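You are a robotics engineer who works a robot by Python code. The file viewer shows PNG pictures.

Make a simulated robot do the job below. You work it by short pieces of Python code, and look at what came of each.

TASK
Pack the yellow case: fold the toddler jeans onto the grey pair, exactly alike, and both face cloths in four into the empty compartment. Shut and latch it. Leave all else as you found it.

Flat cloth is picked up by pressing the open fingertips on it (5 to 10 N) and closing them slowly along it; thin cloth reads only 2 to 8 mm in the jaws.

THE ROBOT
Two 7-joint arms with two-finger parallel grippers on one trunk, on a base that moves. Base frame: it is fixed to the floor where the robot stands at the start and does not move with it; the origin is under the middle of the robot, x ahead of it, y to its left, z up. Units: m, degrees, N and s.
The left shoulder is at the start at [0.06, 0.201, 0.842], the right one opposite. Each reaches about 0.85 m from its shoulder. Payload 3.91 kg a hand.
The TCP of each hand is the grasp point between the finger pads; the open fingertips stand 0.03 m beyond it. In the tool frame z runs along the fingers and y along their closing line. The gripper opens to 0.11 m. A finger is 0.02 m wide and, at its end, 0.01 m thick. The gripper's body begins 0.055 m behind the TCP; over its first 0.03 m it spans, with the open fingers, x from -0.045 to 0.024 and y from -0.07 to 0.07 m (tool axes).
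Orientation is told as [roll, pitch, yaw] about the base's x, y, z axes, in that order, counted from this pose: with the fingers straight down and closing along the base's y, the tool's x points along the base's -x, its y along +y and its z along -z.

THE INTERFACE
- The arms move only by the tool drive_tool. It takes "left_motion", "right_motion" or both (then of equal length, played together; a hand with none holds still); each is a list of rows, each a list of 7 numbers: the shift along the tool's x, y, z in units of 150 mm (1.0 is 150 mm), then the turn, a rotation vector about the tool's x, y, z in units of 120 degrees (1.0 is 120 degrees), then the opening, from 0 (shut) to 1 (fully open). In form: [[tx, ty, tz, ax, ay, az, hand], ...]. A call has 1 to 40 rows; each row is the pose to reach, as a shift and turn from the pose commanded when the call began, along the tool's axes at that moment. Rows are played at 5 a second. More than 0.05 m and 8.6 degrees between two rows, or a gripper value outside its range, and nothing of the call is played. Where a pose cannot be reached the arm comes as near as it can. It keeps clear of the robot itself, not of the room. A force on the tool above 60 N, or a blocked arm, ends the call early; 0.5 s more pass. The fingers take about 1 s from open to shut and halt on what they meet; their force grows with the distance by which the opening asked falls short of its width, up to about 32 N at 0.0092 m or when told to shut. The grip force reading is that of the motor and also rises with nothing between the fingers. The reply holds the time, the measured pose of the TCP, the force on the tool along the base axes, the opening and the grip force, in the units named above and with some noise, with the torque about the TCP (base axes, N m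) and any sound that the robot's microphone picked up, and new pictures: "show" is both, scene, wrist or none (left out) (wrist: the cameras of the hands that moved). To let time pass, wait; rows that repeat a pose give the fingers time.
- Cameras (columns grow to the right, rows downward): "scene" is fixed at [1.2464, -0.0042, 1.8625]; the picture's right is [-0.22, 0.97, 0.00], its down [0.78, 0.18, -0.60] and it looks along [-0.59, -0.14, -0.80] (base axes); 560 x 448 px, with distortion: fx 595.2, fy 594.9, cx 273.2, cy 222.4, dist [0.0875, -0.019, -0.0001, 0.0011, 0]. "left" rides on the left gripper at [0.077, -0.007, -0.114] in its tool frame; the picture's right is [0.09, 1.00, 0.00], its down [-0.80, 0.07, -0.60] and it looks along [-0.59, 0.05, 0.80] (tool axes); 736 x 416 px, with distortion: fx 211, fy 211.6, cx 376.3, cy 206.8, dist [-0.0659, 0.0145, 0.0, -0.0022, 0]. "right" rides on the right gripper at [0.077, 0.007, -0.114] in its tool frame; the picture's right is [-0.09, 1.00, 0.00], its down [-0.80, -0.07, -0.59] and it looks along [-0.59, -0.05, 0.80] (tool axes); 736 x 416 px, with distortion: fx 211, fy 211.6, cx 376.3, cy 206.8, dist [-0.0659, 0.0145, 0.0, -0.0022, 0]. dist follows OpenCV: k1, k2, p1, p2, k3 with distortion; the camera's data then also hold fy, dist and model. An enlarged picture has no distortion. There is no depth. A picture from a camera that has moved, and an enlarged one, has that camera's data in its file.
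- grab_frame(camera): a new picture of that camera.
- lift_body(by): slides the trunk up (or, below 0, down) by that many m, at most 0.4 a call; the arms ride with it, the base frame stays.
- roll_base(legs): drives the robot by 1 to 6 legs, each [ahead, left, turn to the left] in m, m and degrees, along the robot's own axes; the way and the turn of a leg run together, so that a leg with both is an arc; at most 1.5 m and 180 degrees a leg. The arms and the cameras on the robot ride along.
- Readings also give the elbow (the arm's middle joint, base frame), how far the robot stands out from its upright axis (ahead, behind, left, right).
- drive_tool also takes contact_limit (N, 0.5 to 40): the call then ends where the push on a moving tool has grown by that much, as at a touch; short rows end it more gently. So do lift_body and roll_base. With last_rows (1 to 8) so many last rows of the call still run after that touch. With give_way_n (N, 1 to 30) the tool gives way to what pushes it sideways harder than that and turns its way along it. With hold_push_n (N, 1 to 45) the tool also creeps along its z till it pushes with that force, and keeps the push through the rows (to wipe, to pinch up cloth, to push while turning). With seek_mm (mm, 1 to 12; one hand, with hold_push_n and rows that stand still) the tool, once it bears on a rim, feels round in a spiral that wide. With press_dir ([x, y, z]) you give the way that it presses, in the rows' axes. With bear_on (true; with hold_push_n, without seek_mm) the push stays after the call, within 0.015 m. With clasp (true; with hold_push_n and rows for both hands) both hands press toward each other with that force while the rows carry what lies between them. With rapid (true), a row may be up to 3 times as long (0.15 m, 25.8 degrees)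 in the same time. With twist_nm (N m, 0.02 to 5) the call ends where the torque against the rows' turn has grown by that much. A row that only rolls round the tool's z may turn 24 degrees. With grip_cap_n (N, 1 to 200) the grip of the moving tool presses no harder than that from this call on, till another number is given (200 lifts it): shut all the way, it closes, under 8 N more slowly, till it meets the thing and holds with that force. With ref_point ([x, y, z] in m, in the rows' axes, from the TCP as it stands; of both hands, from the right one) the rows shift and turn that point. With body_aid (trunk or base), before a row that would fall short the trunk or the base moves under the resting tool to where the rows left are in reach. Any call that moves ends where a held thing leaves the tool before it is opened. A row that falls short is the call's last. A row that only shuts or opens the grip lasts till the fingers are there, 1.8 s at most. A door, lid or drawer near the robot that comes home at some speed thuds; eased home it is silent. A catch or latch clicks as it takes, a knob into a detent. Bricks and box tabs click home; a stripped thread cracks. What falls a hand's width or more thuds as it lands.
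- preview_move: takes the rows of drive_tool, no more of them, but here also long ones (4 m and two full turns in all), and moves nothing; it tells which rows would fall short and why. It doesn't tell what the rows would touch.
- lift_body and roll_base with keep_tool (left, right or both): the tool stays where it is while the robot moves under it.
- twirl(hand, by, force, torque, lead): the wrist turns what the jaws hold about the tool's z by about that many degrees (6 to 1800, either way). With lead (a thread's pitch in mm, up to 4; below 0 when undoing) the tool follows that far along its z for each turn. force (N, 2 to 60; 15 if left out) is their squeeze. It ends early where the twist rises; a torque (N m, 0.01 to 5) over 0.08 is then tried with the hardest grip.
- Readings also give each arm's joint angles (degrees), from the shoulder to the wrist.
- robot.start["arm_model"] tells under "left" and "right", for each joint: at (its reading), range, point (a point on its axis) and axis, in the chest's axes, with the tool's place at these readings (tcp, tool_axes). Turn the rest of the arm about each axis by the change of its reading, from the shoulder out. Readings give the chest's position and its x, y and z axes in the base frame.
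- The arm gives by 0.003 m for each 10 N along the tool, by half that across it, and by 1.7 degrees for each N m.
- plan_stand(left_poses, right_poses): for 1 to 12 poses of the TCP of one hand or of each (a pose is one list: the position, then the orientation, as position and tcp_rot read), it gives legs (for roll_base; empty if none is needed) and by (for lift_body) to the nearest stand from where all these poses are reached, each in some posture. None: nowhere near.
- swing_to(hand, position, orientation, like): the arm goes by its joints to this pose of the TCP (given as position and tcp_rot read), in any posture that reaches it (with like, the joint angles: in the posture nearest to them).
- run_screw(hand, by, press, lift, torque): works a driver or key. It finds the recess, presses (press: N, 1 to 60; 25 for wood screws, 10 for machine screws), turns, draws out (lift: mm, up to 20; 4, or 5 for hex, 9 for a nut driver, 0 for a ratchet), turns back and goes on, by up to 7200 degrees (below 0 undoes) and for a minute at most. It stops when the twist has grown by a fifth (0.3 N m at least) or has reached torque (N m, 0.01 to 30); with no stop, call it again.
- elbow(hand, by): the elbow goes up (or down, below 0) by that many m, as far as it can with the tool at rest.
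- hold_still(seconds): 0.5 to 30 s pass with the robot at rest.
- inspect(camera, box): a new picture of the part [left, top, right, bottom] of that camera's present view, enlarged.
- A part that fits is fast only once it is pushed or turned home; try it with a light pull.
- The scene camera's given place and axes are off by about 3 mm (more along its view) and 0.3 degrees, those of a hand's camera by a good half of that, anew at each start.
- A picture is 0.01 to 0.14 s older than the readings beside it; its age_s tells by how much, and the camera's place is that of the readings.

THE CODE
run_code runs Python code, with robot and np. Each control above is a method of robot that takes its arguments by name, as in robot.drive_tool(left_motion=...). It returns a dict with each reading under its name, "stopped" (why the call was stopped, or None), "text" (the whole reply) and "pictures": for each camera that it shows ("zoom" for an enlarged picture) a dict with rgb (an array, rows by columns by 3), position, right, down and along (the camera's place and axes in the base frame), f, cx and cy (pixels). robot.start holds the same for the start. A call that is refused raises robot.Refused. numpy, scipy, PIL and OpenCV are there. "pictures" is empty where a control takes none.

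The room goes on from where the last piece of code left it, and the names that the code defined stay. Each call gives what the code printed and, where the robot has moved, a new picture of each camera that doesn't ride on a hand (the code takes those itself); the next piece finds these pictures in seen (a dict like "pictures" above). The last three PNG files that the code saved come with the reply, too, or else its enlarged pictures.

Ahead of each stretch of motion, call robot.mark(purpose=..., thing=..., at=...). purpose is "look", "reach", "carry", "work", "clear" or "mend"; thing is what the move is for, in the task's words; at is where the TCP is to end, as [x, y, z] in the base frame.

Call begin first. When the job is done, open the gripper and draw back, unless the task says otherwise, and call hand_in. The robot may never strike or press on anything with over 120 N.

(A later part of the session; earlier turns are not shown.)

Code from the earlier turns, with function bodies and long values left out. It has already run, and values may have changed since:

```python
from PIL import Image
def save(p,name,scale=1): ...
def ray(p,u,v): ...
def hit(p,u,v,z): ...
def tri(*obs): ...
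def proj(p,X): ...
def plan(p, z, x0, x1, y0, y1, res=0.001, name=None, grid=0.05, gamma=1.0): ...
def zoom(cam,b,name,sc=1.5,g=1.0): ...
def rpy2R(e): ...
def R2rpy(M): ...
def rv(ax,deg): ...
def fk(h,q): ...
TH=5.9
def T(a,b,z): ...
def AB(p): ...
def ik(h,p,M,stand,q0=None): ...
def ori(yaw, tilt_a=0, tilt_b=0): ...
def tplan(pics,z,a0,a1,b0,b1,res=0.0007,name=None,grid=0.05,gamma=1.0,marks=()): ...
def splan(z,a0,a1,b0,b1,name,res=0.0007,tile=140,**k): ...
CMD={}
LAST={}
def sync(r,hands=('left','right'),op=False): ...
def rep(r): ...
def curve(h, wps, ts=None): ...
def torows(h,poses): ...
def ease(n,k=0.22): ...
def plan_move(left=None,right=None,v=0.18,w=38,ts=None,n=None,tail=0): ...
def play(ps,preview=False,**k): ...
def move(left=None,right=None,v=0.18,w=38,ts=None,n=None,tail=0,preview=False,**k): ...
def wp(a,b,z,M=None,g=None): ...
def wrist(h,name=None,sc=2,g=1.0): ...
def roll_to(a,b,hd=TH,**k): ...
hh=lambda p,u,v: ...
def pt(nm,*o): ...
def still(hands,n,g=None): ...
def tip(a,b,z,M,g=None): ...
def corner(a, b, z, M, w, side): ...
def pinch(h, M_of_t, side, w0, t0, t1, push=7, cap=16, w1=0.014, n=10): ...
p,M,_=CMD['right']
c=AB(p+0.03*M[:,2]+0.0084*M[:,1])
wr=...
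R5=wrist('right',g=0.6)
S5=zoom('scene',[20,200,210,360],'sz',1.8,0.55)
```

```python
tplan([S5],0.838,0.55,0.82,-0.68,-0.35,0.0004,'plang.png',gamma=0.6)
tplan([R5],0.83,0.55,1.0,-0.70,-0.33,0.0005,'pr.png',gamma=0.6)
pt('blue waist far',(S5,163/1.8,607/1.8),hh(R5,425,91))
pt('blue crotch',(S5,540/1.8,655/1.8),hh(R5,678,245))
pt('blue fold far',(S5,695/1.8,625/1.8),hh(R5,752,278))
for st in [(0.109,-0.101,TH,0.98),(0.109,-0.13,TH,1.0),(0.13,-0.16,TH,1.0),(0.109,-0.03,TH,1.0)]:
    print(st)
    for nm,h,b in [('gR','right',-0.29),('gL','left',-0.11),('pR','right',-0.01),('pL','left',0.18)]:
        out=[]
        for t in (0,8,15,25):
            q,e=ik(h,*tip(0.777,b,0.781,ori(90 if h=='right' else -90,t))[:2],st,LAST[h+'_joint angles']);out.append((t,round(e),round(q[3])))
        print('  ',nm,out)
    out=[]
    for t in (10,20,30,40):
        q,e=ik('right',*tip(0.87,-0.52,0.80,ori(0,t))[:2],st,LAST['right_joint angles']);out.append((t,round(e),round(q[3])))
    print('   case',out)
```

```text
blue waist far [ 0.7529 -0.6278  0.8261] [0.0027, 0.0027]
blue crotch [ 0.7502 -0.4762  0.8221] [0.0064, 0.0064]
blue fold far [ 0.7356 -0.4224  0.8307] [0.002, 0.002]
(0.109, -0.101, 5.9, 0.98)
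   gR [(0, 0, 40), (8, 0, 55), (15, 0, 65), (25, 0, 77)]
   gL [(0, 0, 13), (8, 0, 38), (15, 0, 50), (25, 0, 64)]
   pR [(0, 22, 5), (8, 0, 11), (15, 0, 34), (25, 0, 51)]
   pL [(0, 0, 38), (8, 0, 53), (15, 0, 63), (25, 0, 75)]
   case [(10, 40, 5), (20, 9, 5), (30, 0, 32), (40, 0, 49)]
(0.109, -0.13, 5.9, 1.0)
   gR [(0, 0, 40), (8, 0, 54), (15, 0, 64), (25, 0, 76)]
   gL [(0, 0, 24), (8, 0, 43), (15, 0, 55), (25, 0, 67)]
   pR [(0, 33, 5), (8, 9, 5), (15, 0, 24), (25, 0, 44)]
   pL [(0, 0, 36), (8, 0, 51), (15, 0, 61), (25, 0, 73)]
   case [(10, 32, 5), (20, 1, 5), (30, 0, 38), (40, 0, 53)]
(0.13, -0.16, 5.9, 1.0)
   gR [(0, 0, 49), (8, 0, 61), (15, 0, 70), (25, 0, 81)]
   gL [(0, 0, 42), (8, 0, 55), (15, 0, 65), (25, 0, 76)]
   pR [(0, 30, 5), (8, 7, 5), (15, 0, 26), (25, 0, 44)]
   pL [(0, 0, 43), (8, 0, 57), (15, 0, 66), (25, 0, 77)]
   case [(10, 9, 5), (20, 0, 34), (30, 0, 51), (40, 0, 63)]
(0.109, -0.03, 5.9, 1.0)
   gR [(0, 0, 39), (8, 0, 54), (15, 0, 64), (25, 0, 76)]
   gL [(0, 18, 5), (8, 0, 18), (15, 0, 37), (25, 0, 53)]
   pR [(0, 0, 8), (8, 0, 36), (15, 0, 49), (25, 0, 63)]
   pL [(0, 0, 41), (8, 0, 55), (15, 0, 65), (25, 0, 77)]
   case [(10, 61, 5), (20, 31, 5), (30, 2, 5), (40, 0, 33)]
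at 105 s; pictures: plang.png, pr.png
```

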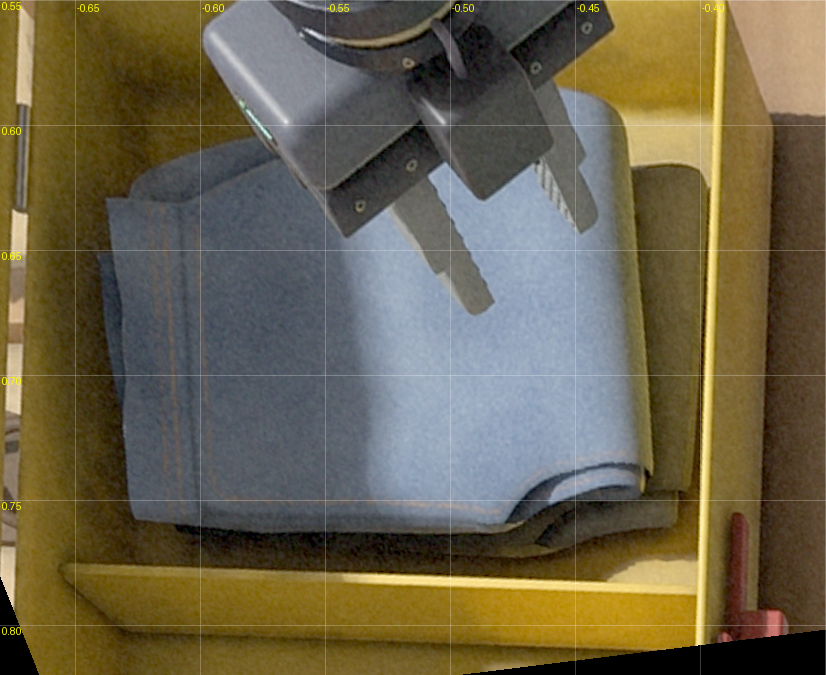

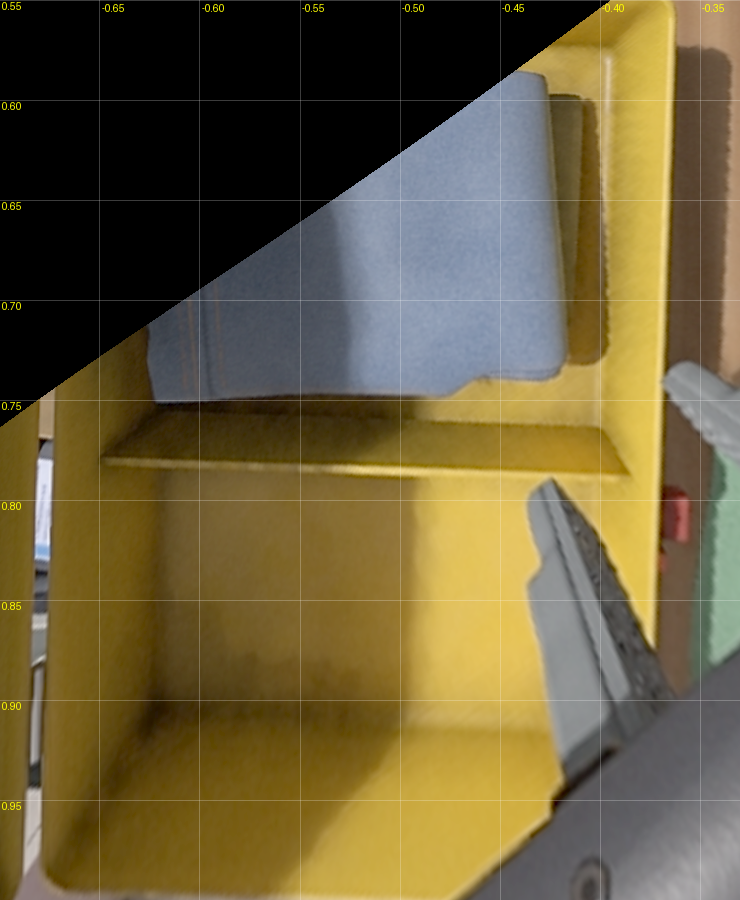

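```python
robot.mark(purpose='reach',thing='pink face cloth',at=T(0.782,-0.01,0.83).tolist())
r=roll_to(0.104,0.07)
WC=0.032
wl=[wp(0.72,0.20,0.91,ori(-80,2),WC),tip(0.778,0.181,0.805,ori(-90,0.8),WC)]
wr=[wp(0.745,-0.08,0.93,ori(80,2),WC),tip(0.782,-0.009,0.805,ori(90,0.8),WC)]
rest_l=[tip(0.778,0.181,0.781,ori(-90,0.8)),tip(0.62,0.181,0.82,ori(-90,8)),tip(0.45,0.181,0.83,ori(-90,8)),tip(0.53,0.181,0.89,ori(-90,-10)),tip(0.63,0.181,0.80,ori(-90,-32))]
rest_r=[tip(0.782,-0.009,0.781,ori(90,0.8)),tip(0.62,-0.009,0.82,ori(90,8)),tip(0.45,-0.009,0.83,ori(90,8)),tip(0.53,-0.009,0.89,ori(90,-10)),tip(0.63,-0.009,0.80,ori(90,-32))]
pv=move(wl+rest_l,wr+rest_r,preview=True,n=40,ts=[1.5,2.5,3,4,5,6,7])
```

```text
t 110.7 stopped stopped in leg 1: the robot was blocked (the scanner: something stands in the base's way); the commanded pose is now the measured one
  left abz [0.5759 0.2187 0.9692] rpy [-0.2, 0.4, -38.7] F [-0.2, 0.1, 0.5] w 0.0422 gf 0.0 q [1.4, 24.0, 17.8, 92.6, -27.8, 72.6, -18.8]
  right abz [ 0.7113 -0.2887  0.9867] rpy [-2.3, -2.0, 46.1] F [0.6, 0.2, 0.0] w 0.0371 gf 0.1 q [-11.5, 43.7, -36.3, 53.0, 5.3, 80.6, -55.8]
   ['stops so far: 2', "stopped in leg 1: the robot was blocked (the scanner: something stands in the base's way); the commanded pose is now the measured one"]
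[0.1053, 0.0452, 5.7] [0.1094 0.0341 0.    ] [0.1076, 0.0488, 0.9812]
preview 40 rows: every row is in reach
at 111 s; pictures: scene
```

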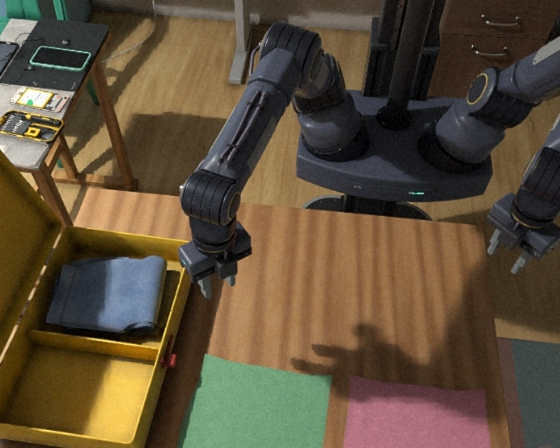

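```python
r=move(wl,wr,v=0.2,ts=[1.5,2.5])
R6=wrist('right',g=0.8);L6=wrist('left')
A=tplan([R6],0.781,0.70,0.86,-0.10,0.06,0.0003,marks=[(0.766,-0.009),(0.798,-0.009)],grid=0.01)
B_=tplan([L6],0.781,0.70,0.86,0.10,0.26,0.0003,marks=[(0.762,0.181),(0.794,0.181)],grid=0.01)
def side(ims,name):
    W=sum(i.width for i in ims);H=max(i.height for i in ims);o=Image.new('RGB',(W,H));x=0
    for i in ims:o.paste(i,(x,0));x+=i.width
    o.save(name)
side([A,B_],'pr.png')
```

```text
t 113.7 stopped None
  left abz [0.7781 0.1813 0.8347] rpy [0.6, 0.2, -84.2] F [0.0, -0.5, 0.3] w 0.0326 gf 0.1 q [-0.6, 67.9, 20.0, 41.1, -39.6, 78.4, -71.1]
  right abz [ 0.7822 -0.0079  0.8352] rpy [-0.8, 0.0, 95.9] F [0.5, 0.0, 0.1] w 0.034 gf 0.1 q [-20.5, 76.4, -21.5, 29.3, 1.2, 79.4, -75.9]
   ["left joints allow a turn about the tool's z of: [100.0, -260.0]", "right joints allow a turn about the tool's z of: [260.0, -100.0]", 'stops so far: 2']
at 114 s; pictures: scene, right.png, left.png, pr.png
```

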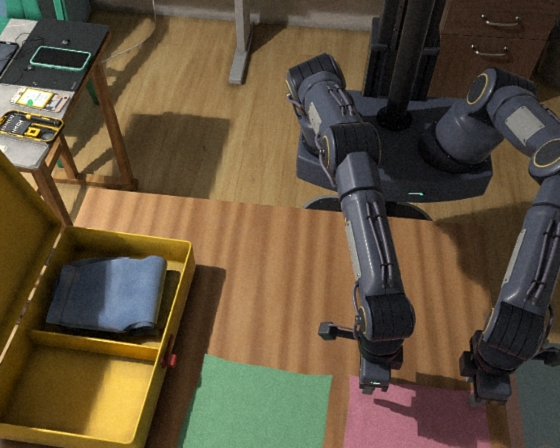

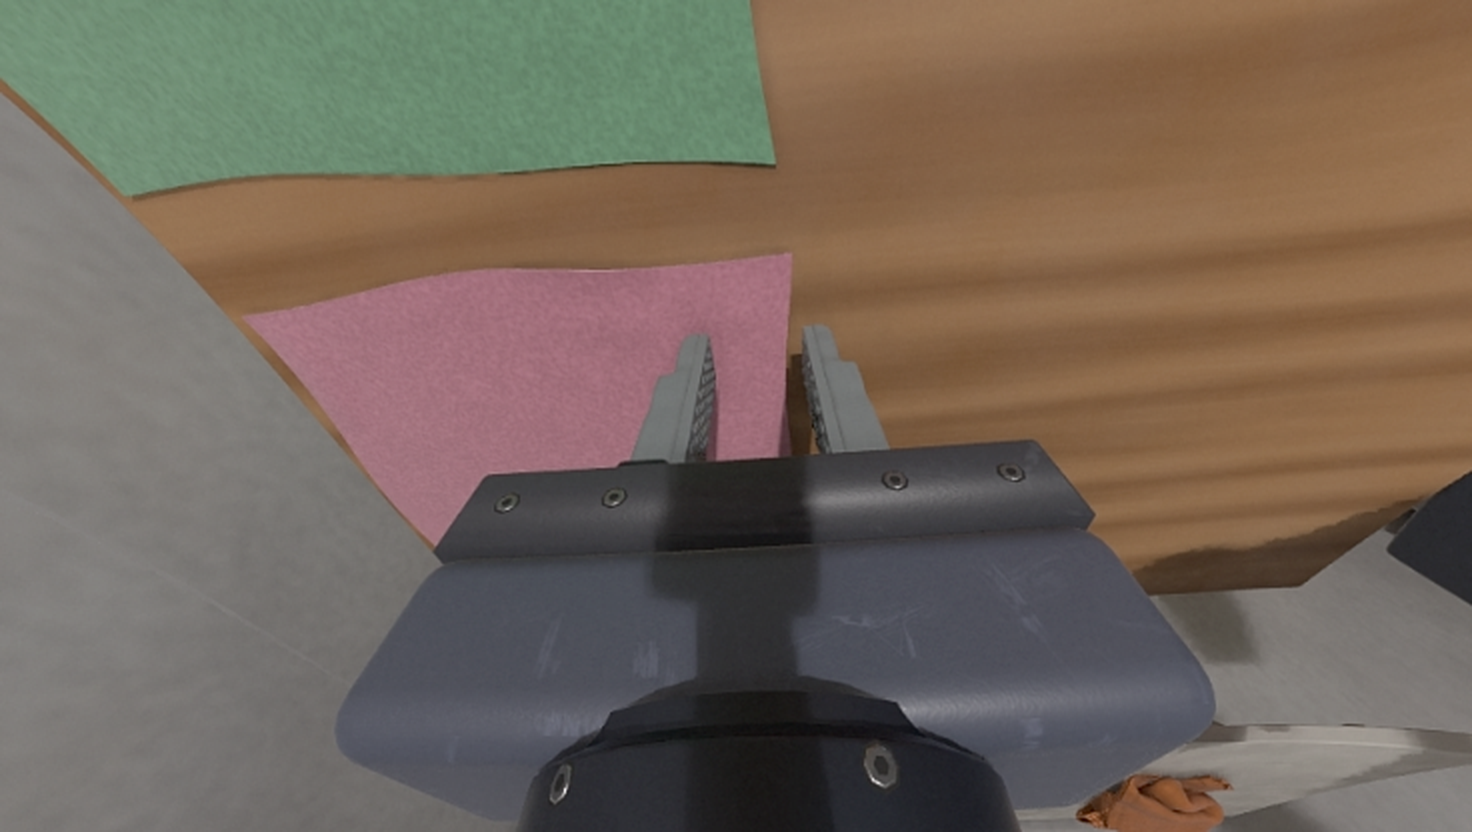

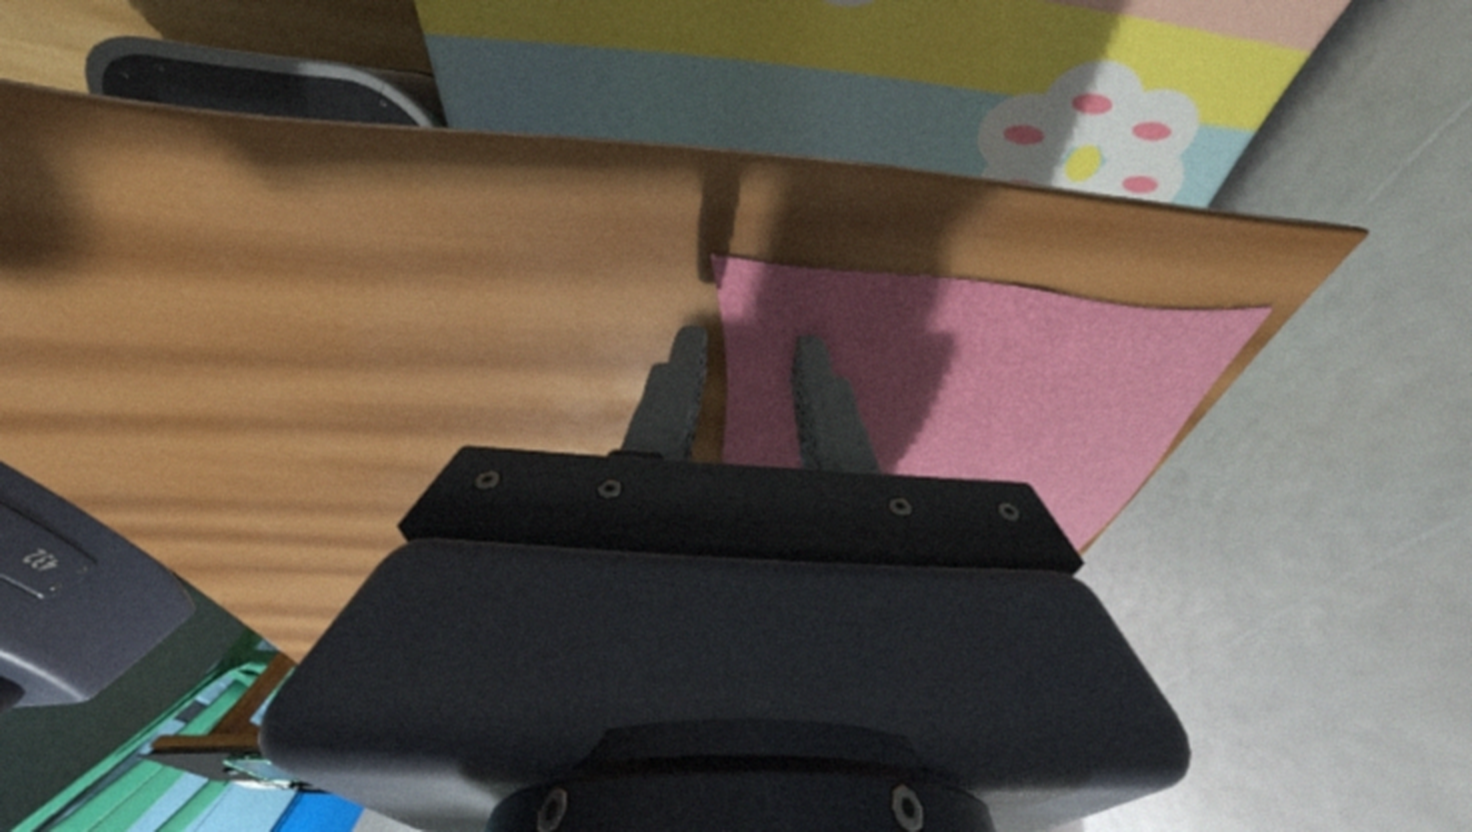

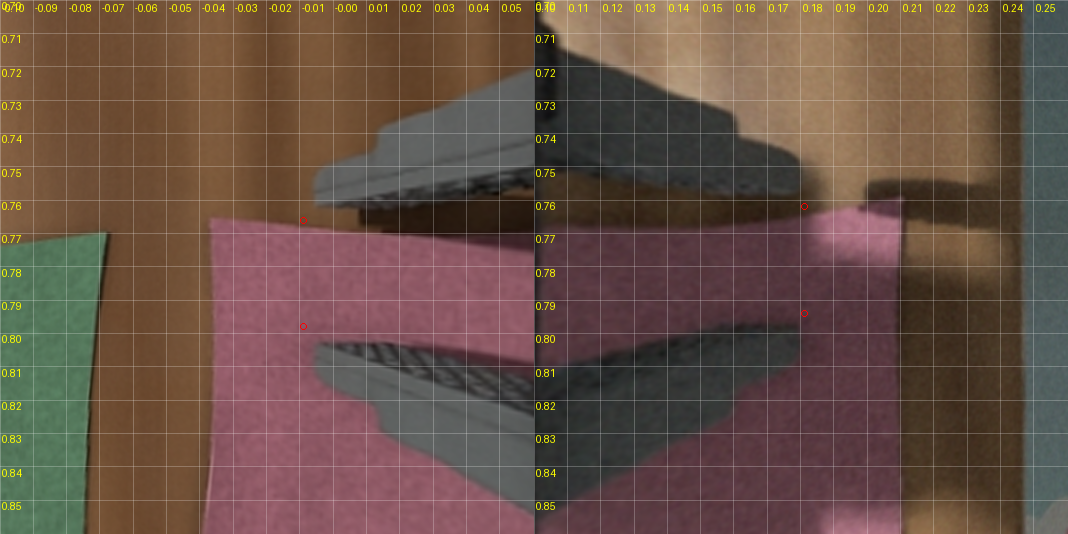

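```python
def closing(hands,w0,n0=6,n=7,w1=0.012):
    out={}
    for h in hands:
        p,M,g=CMD[h]
        # a hair of motion keeps the rows at their pace
        out[h]=[(p,M,g)]*n0+[(p+M[:,0]*0.0002*(i%2),M,w/0.11) for i,w in enumerate(np.linspace(w0,w1,n+1)[1:])]+[(p,M,0.0)]*3
    return out
r=move([tip(0.776,0.181,0.787,ori(-90,0.8),WC)],[tip(0.780,-0.009,0.787,ori(90,0.8),WC)],v=0.06)
r=play(still(['left','right'],7),hold_push_n=6)
if min(r['left_ft_force'][2],r['right_ft_force'][2])>3.5:
    r=play(closing(['left','right'],WC,n0=0,n=6),hold_push_n=6,grip_cap_n=16)
R6=wrist('right',g=0.8);L6=wrist('left')
```

```text
t 114.7 stopped None
  left abz [0.7761 0.1815 0.8166] rpy [0.6, 0.2, -84.1] F [-0.3, -0.4, 0.3] w 0.0326 gf 0.0 q [0.1, 68.6, 19.6, 42.8, -39.8, 75.9, -70.4]
  right abz [ 0.7799 -0.0089  0.8171] rpy [-0.8, 0.0, 95.8] F [0.6, 0.1, 0.2] w 0.034 gf 0.0 q [-20.3, 76.8, -21.3, 32.0, 1.1, 76.4, -75.9]
   ["left joints allow a turn about the tool's z of: [100.0, -260.0]", "right joints allow a turn about the tool's z of: [260.0, -100.0]", 'stops so far: 2']
t 116.2 stopped None
  left abz [0.776  0.1814 0.8113] rpy [0.9, 0.1, -84.1] F [-2.2, -0.4, 7.9] w 0.0323 gf 0.1 q [0.3, 69.1, 19.4, 43.0, -39.9, 75.0, -70.3]
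  right abz [ 0.78   -0.0082  0.8109] rpy [-1.1, 0.0, 95.8] F [0.2, -0.1, 5.7] w 0.0337 gf 0.1 q [-20.2, 77.3, -21.2, 32.1, 1.0, 75.4, -75.8]
   ["left joints allow a turn about the tool's z of: [100.0, -260.0]", "right joints allow a turn about the tool's z of: [260.0, -100.0]", 'stops so far: 2']
t 121.2 stopped None
  left abz [0.7767 0.1813 0.8116] rpy [1.0, -0.3, -84.2] F [1.1, -0.9, 5.2] w 0.0027 gf 16.9 q [0.5, 69.0, 19.6, 43.0, -39.6, 74.9, -70.6]
  right abz [ 0.7801 -0.008   0.8112] rpy [-1.1, -0.1, 95.9] F [0.1, 1.2, 5.4] w 0.0027 gf 16.8 q [-20.2, 77.2, -21.1, 32.3, 0.9, 75.3, -75.9]
   ["left joints allow a turn about the tool's z of: [100.0, -260.0]", "right joints allow a turn about the tool's z of: [260.0, -100.0]", 'stops so far: 2']
at 121 s; pictures: scene, right.png, left.png
```

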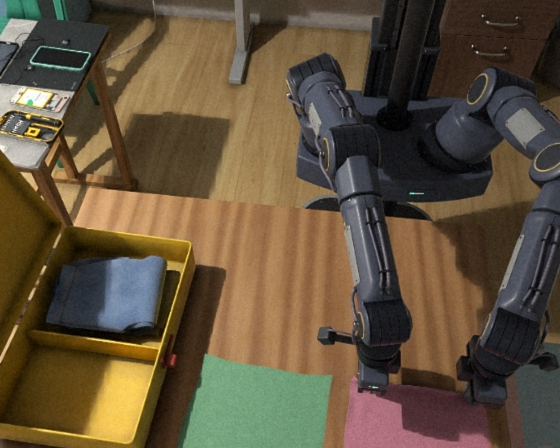

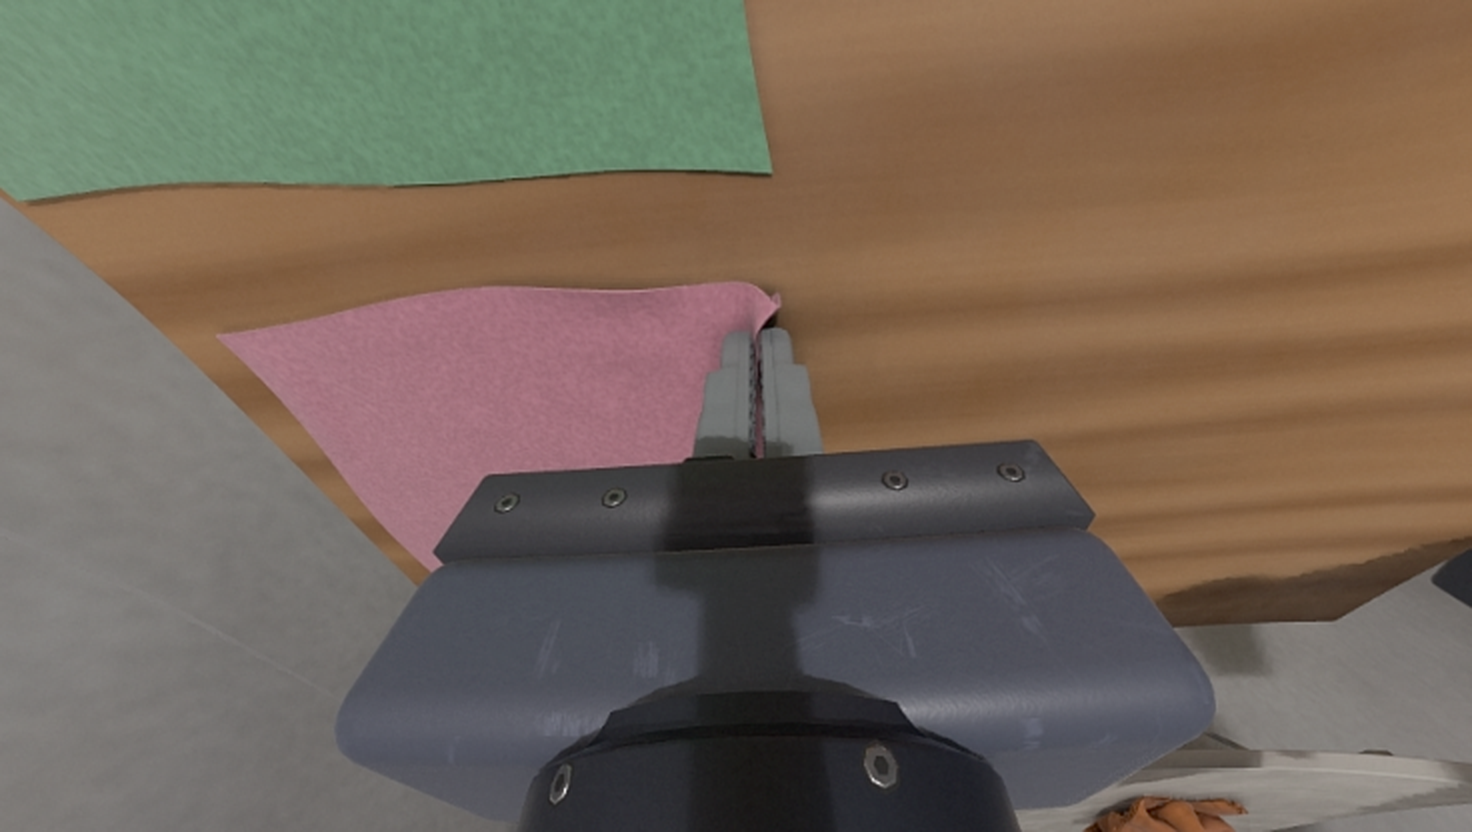

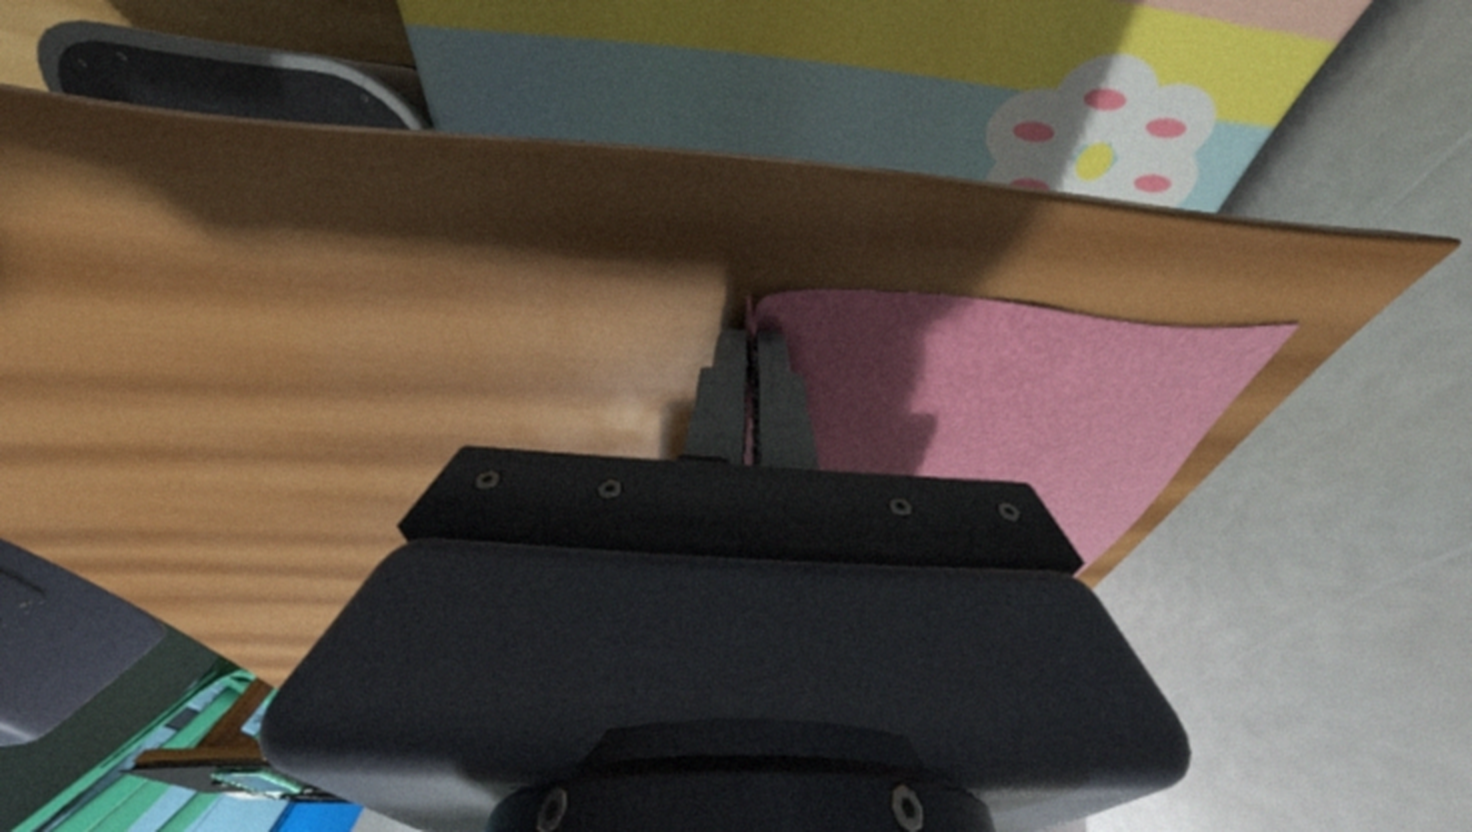

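```python
for h in CMD: CMD[h]=(CMD[h][0]-np.array([0,0,0.0015]),CMD[h][1],0.0)
def both(path,bl,br,dal=0.0,dar=0.0,g=None):
    return [tip(a+dal,bl,z,ori(-90,t),g) for a,z,t in path],[tip(a+dar,br,z,ori(90,t),g) for a,z,t in path]
wl,wr=both([(0.75,0.80,3),(0.60,0.815,6),(0.455,0.835,4)],0.182,-0.009,-0.002,0.002)
robot.mark(purpose='work',thing='pink face cloth',at=wr[-1][0].tolist())
r=move(wl,wr,v=0.15,ts=[0.3,1.3,2.3])
R6=wrist('right',g=0.8);L6=wrist('left')
pics=splan(0.782,0.38,0.78,-0.15,0.27,'plan.png',res=0.0005)
```

```text
t 124.9 stopped None
  left abz [0.4502 0.1808 0.8644] rpy [4.1, 0.1, -84.0] F [0.0, -1.8, 0.1] w 0.0027 gf 16.7 q [-0.7, 18.9, 19.7, 128.2, -40.0, 44.3, -39.5]
  right abz [ 0.455  -0.0093  0.8645] rpy [-3.6, -0.1, 95.9] F [0.4, 1.6, 0.0] w 0.0027 gf 16.1 q [-57.5, 31.8, -30.0, 120.5, -6.0, 38.5, -55.2]
   ["left joints allow a turn about the tool's z of: [160.0, -300.0]", "right joints allow a turn about the tool's z of: [290.0, -170.0]", 'stops so far: 2']
at 125 s; pictures: scene, right.png, left.png, plan.png
```

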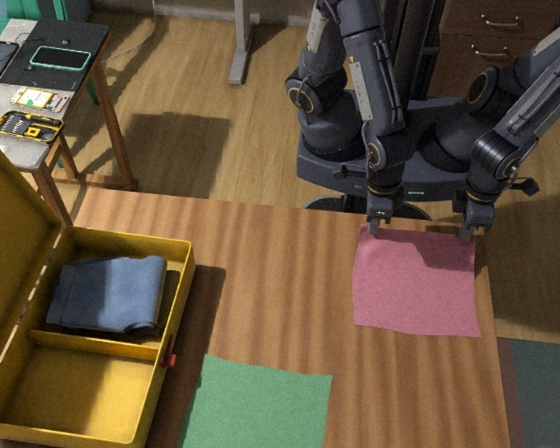

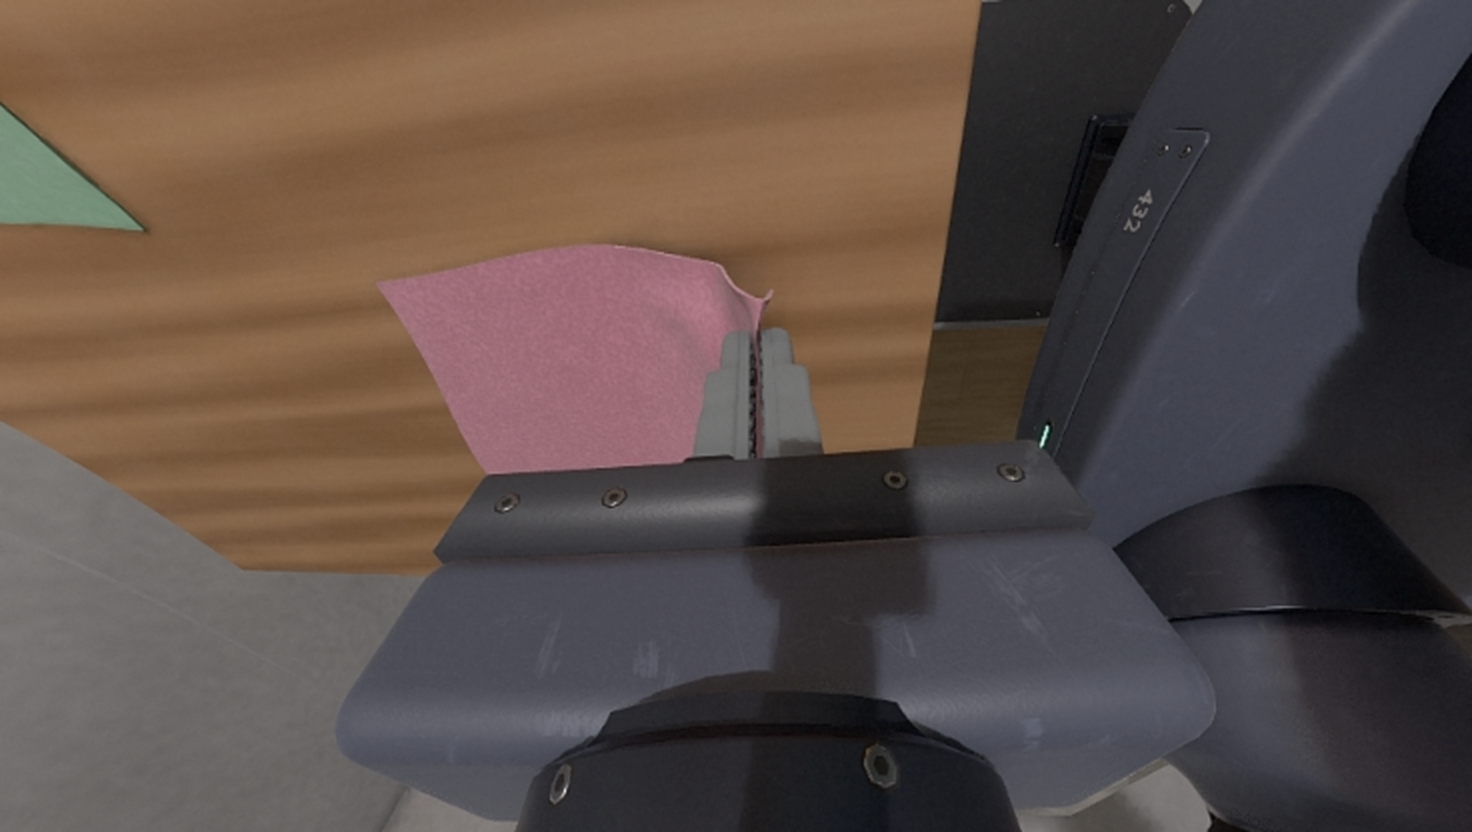

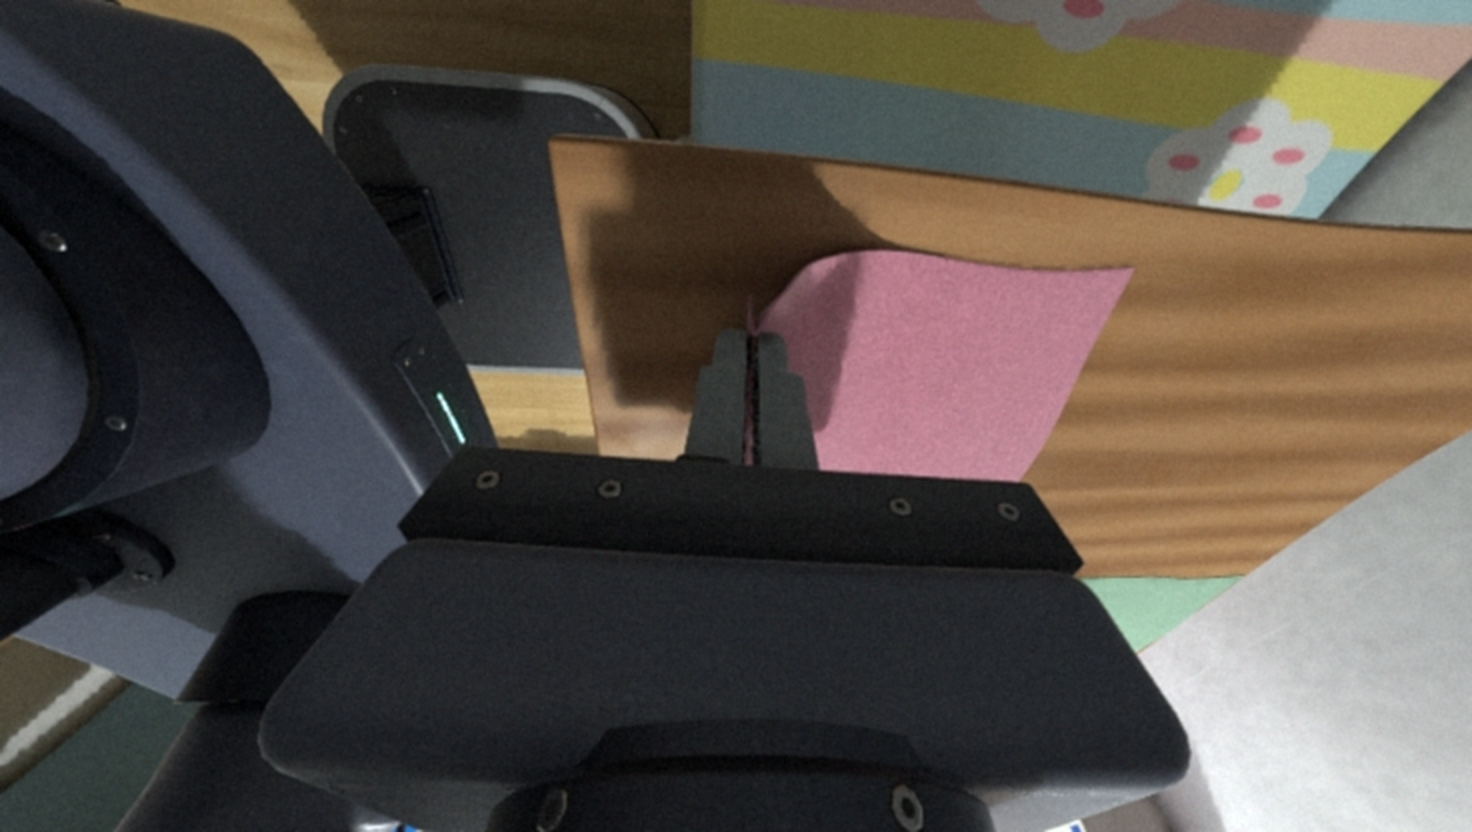

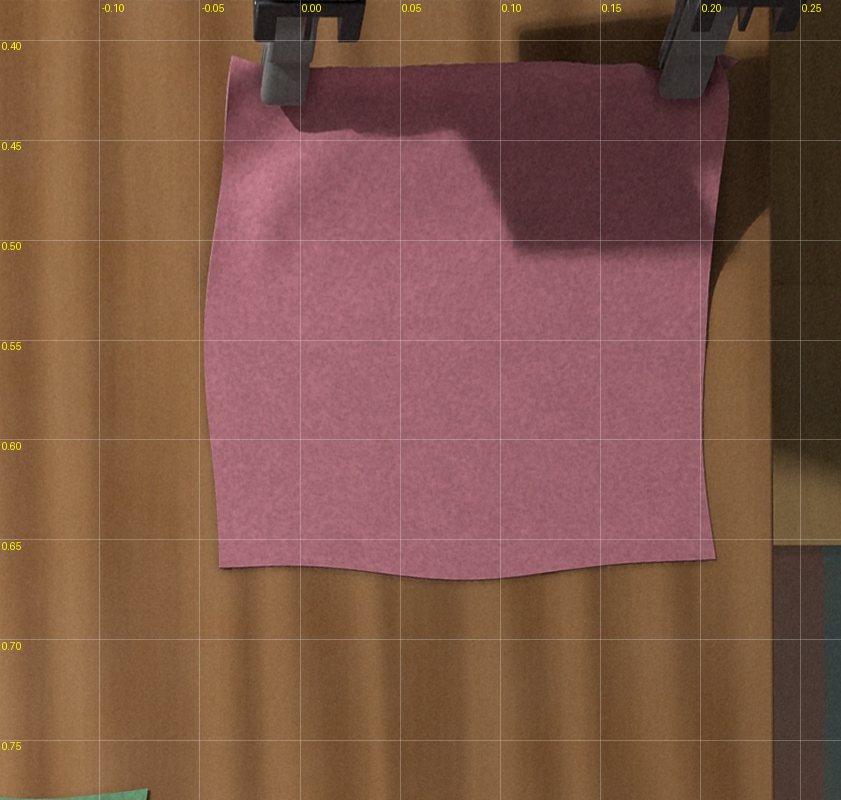

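```python
wl,wr=both([(0.485,0.862,-4),(0.535,0.872,-14),(0.585,0.853,-26),(0.617,0.818,-35),(0.626,0.795,-38)],0.180,-0.009,-0.001,0.002)
pv=move(wl+[tip(0.665,0.18,0.81,ori(-90,-22))],wr+[tip(0.667,-0.009,0.81,ori(90,-22))],preview=True)
if 'every row' in pv['text']:
    r=move(wl,wr,v=0.12,w=25)
    R6=wrist('right',g=0.8);L6=wrist('left')
    pics=splan(0.784,0.45,0.78,-0.15,0.27,'plan.png',res=0.0005)
```

```text
preview 12 rows: every row is in reach
t 128.0 stopped None
  left abz [0.6426 0.1796 0.8169] rpy [-38.1, 0.2, -83.9] F [-0.3, -1.5, 0.3] w 0.0027 gf 16.6 q [1.0, 71.2, 17.3, 45.6, -26.0, 106.7, -69.7]
  right abz [ 0.6459 -0.0093  0.8176] rpy [37.9, 0.2, 95.9] F [0.0, -0.2, 2.1] w 0.0027 gf 16.7 q [-19.3, 78.8, -19.5, 35.7, 8.9, 108.0, -75.4]
   ["left joints allow a turn about the tool's z of: [110.0, -270.0]", "right joints allow a turn about the tool's z of: [260.0, -100.0]", 'stops so far: 2']
at 128 s; pictures: scene, right.png, left.png, plan.png
```

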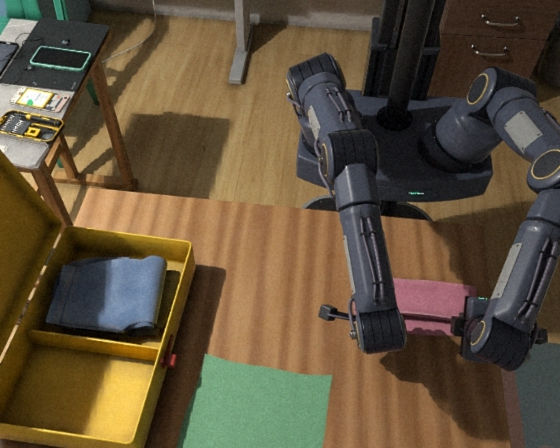

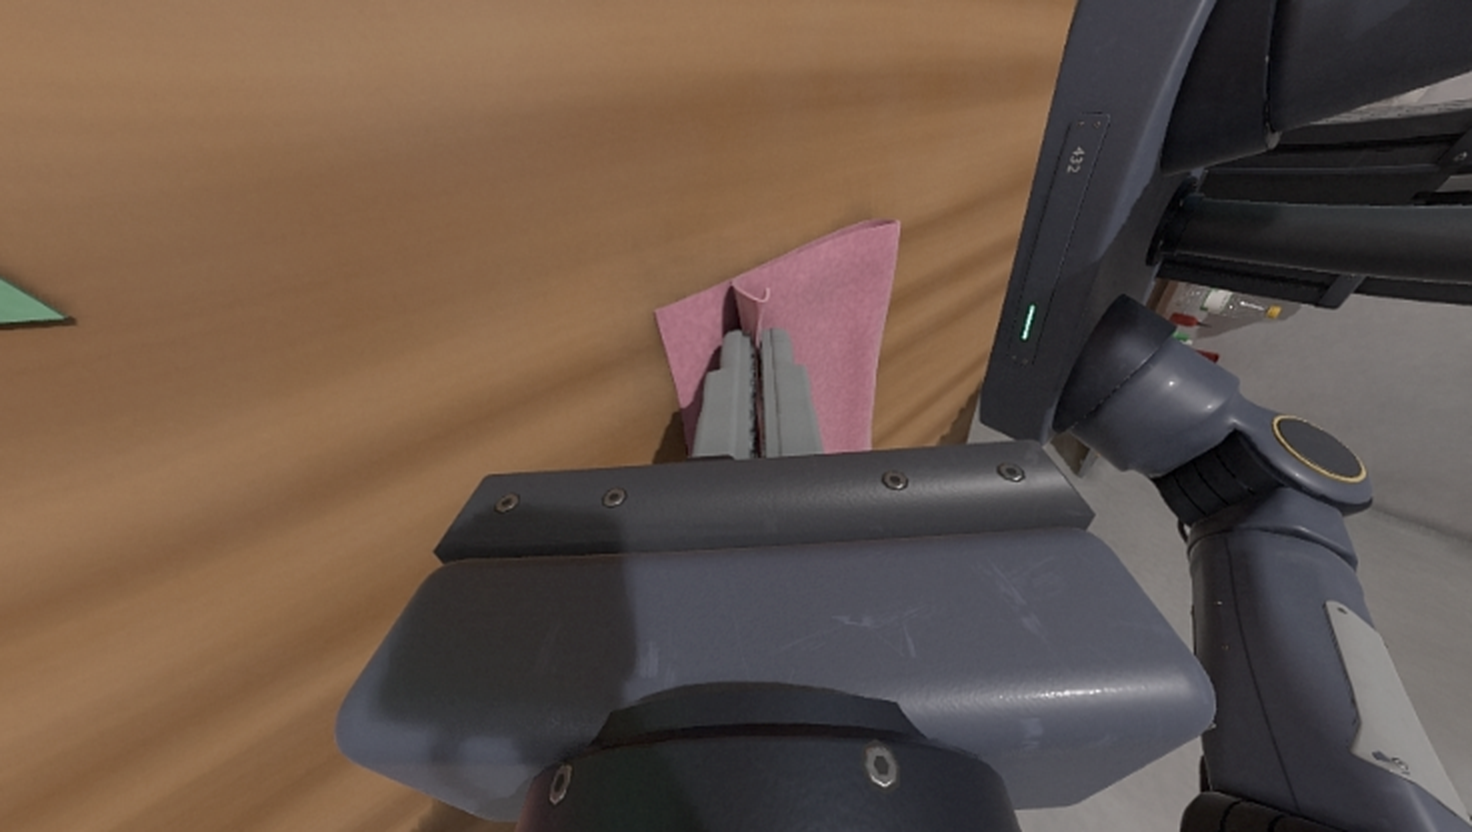

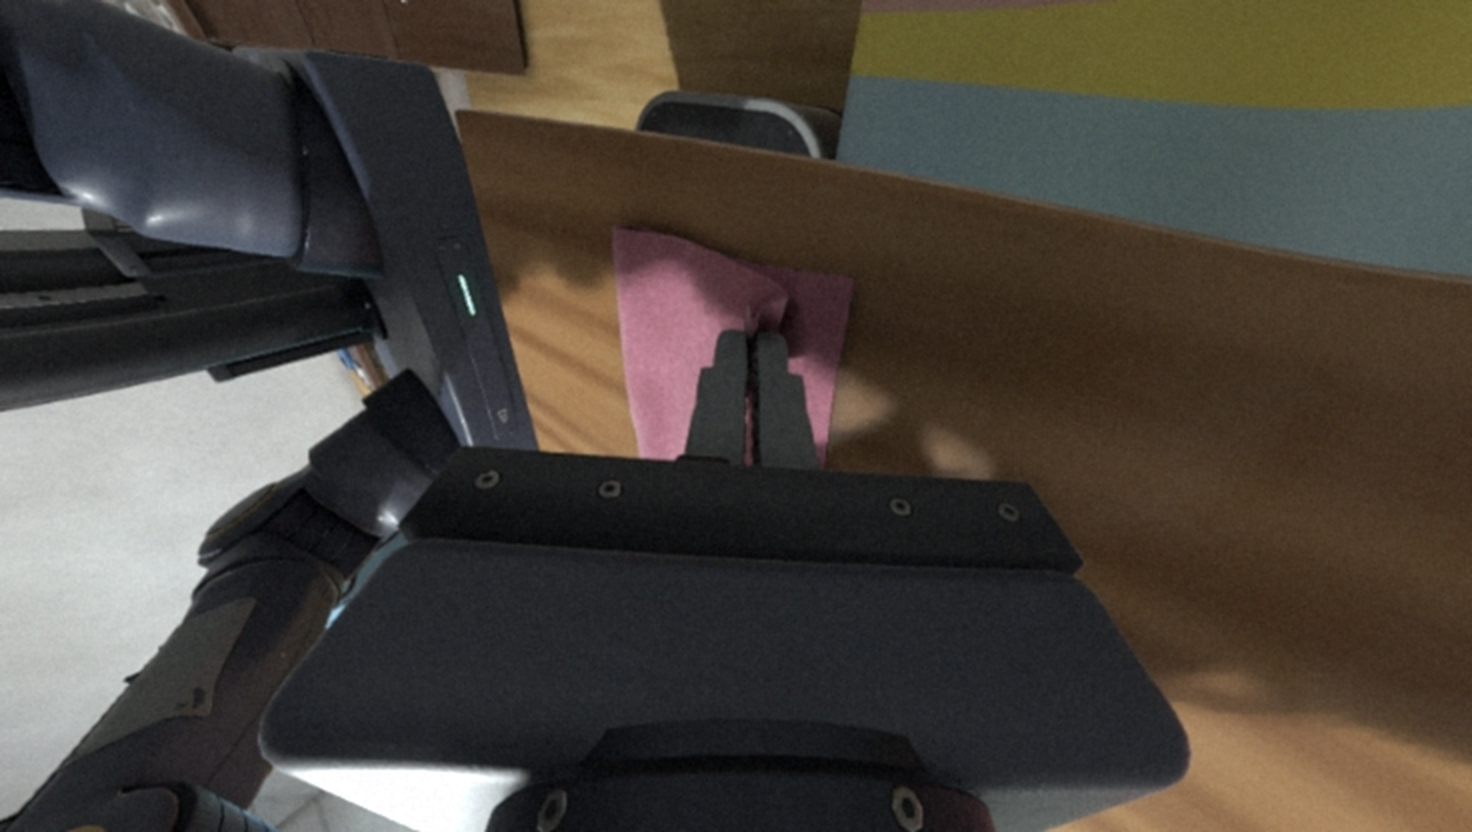

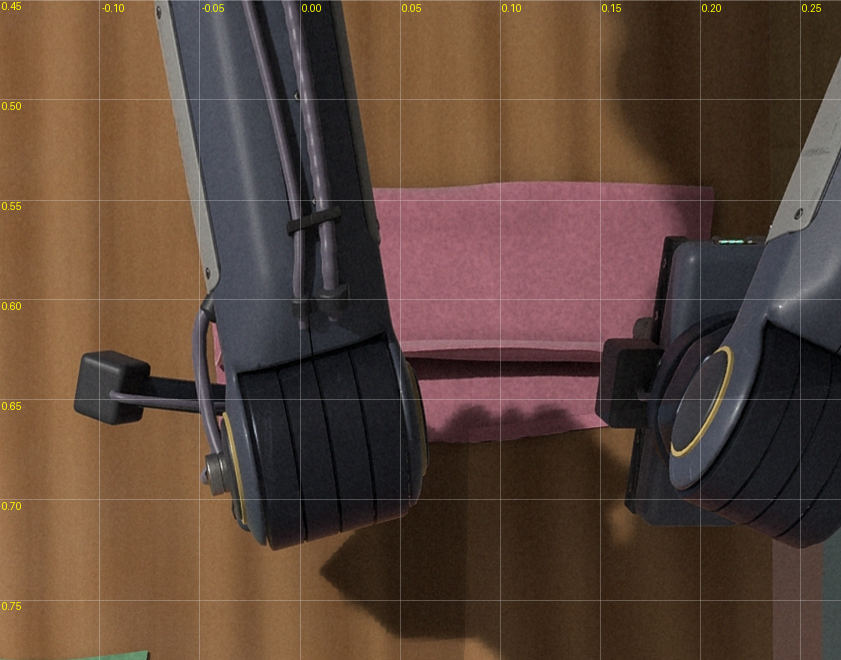

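```python
def bothc(path,bl,br,which,dal=0.0,dar=0.0):
    # which=+1: the pad corner on the far (+a) side is on the path, -1: the near one
    return [corner(a+dal,bl,z,ori(-90,t),w,which) for a,z,t,w in path],[corner(a+dar,br,z,ori(90,t),w,-which) for a,z,t,w in path]
robot.mark(purpose='clear',thing='pink face cloth',at=T(0.66,-0.009,0.83).tolist())
wl,wr=bothc([(0.630,0.795,-36,0.026),(0.664,0.795,-20,0.04)],0.180,-0.009,+1,-0.001,0.002)
r=move(wl,wr,n=10,ts=[1,2])
R6=wrist('right',g=0.8);L6=wrist('left')
pics=splan(0.784,0.45,0.78,-0.15,0.27,'plan.png',res=0.0005)
```

```text
t 130.4 stopped None
  left abz [0.6531 0.1799 0.8288] rpy [-20.1, 0.4, -83.9] F [-0.1, -0.7, 0.0] w 0.0405 gf 0.1 q [1.3, 59.5, 17.7, 62.4, -30.0, 86.2, -65.8]
  right abz [ 0.6567 -0.0095  0.8297] rpy [20.3, 0.3, 95.8] F [0.1, -0.6, 1.0] w 0.0405 gf 0.0 q [-25.3, 66.9, -21.5, 54.6, 5.5, 85.2, -75.8]
   ["left joints allow a turn about the tool's z of: [120.0, -280.0]", "right joints allow a turn about the tool's z of: [270.0, -110.0]", 'stops so far: 2']
at 130 s; pictures: scene, right.png, left.png, plan.png
```

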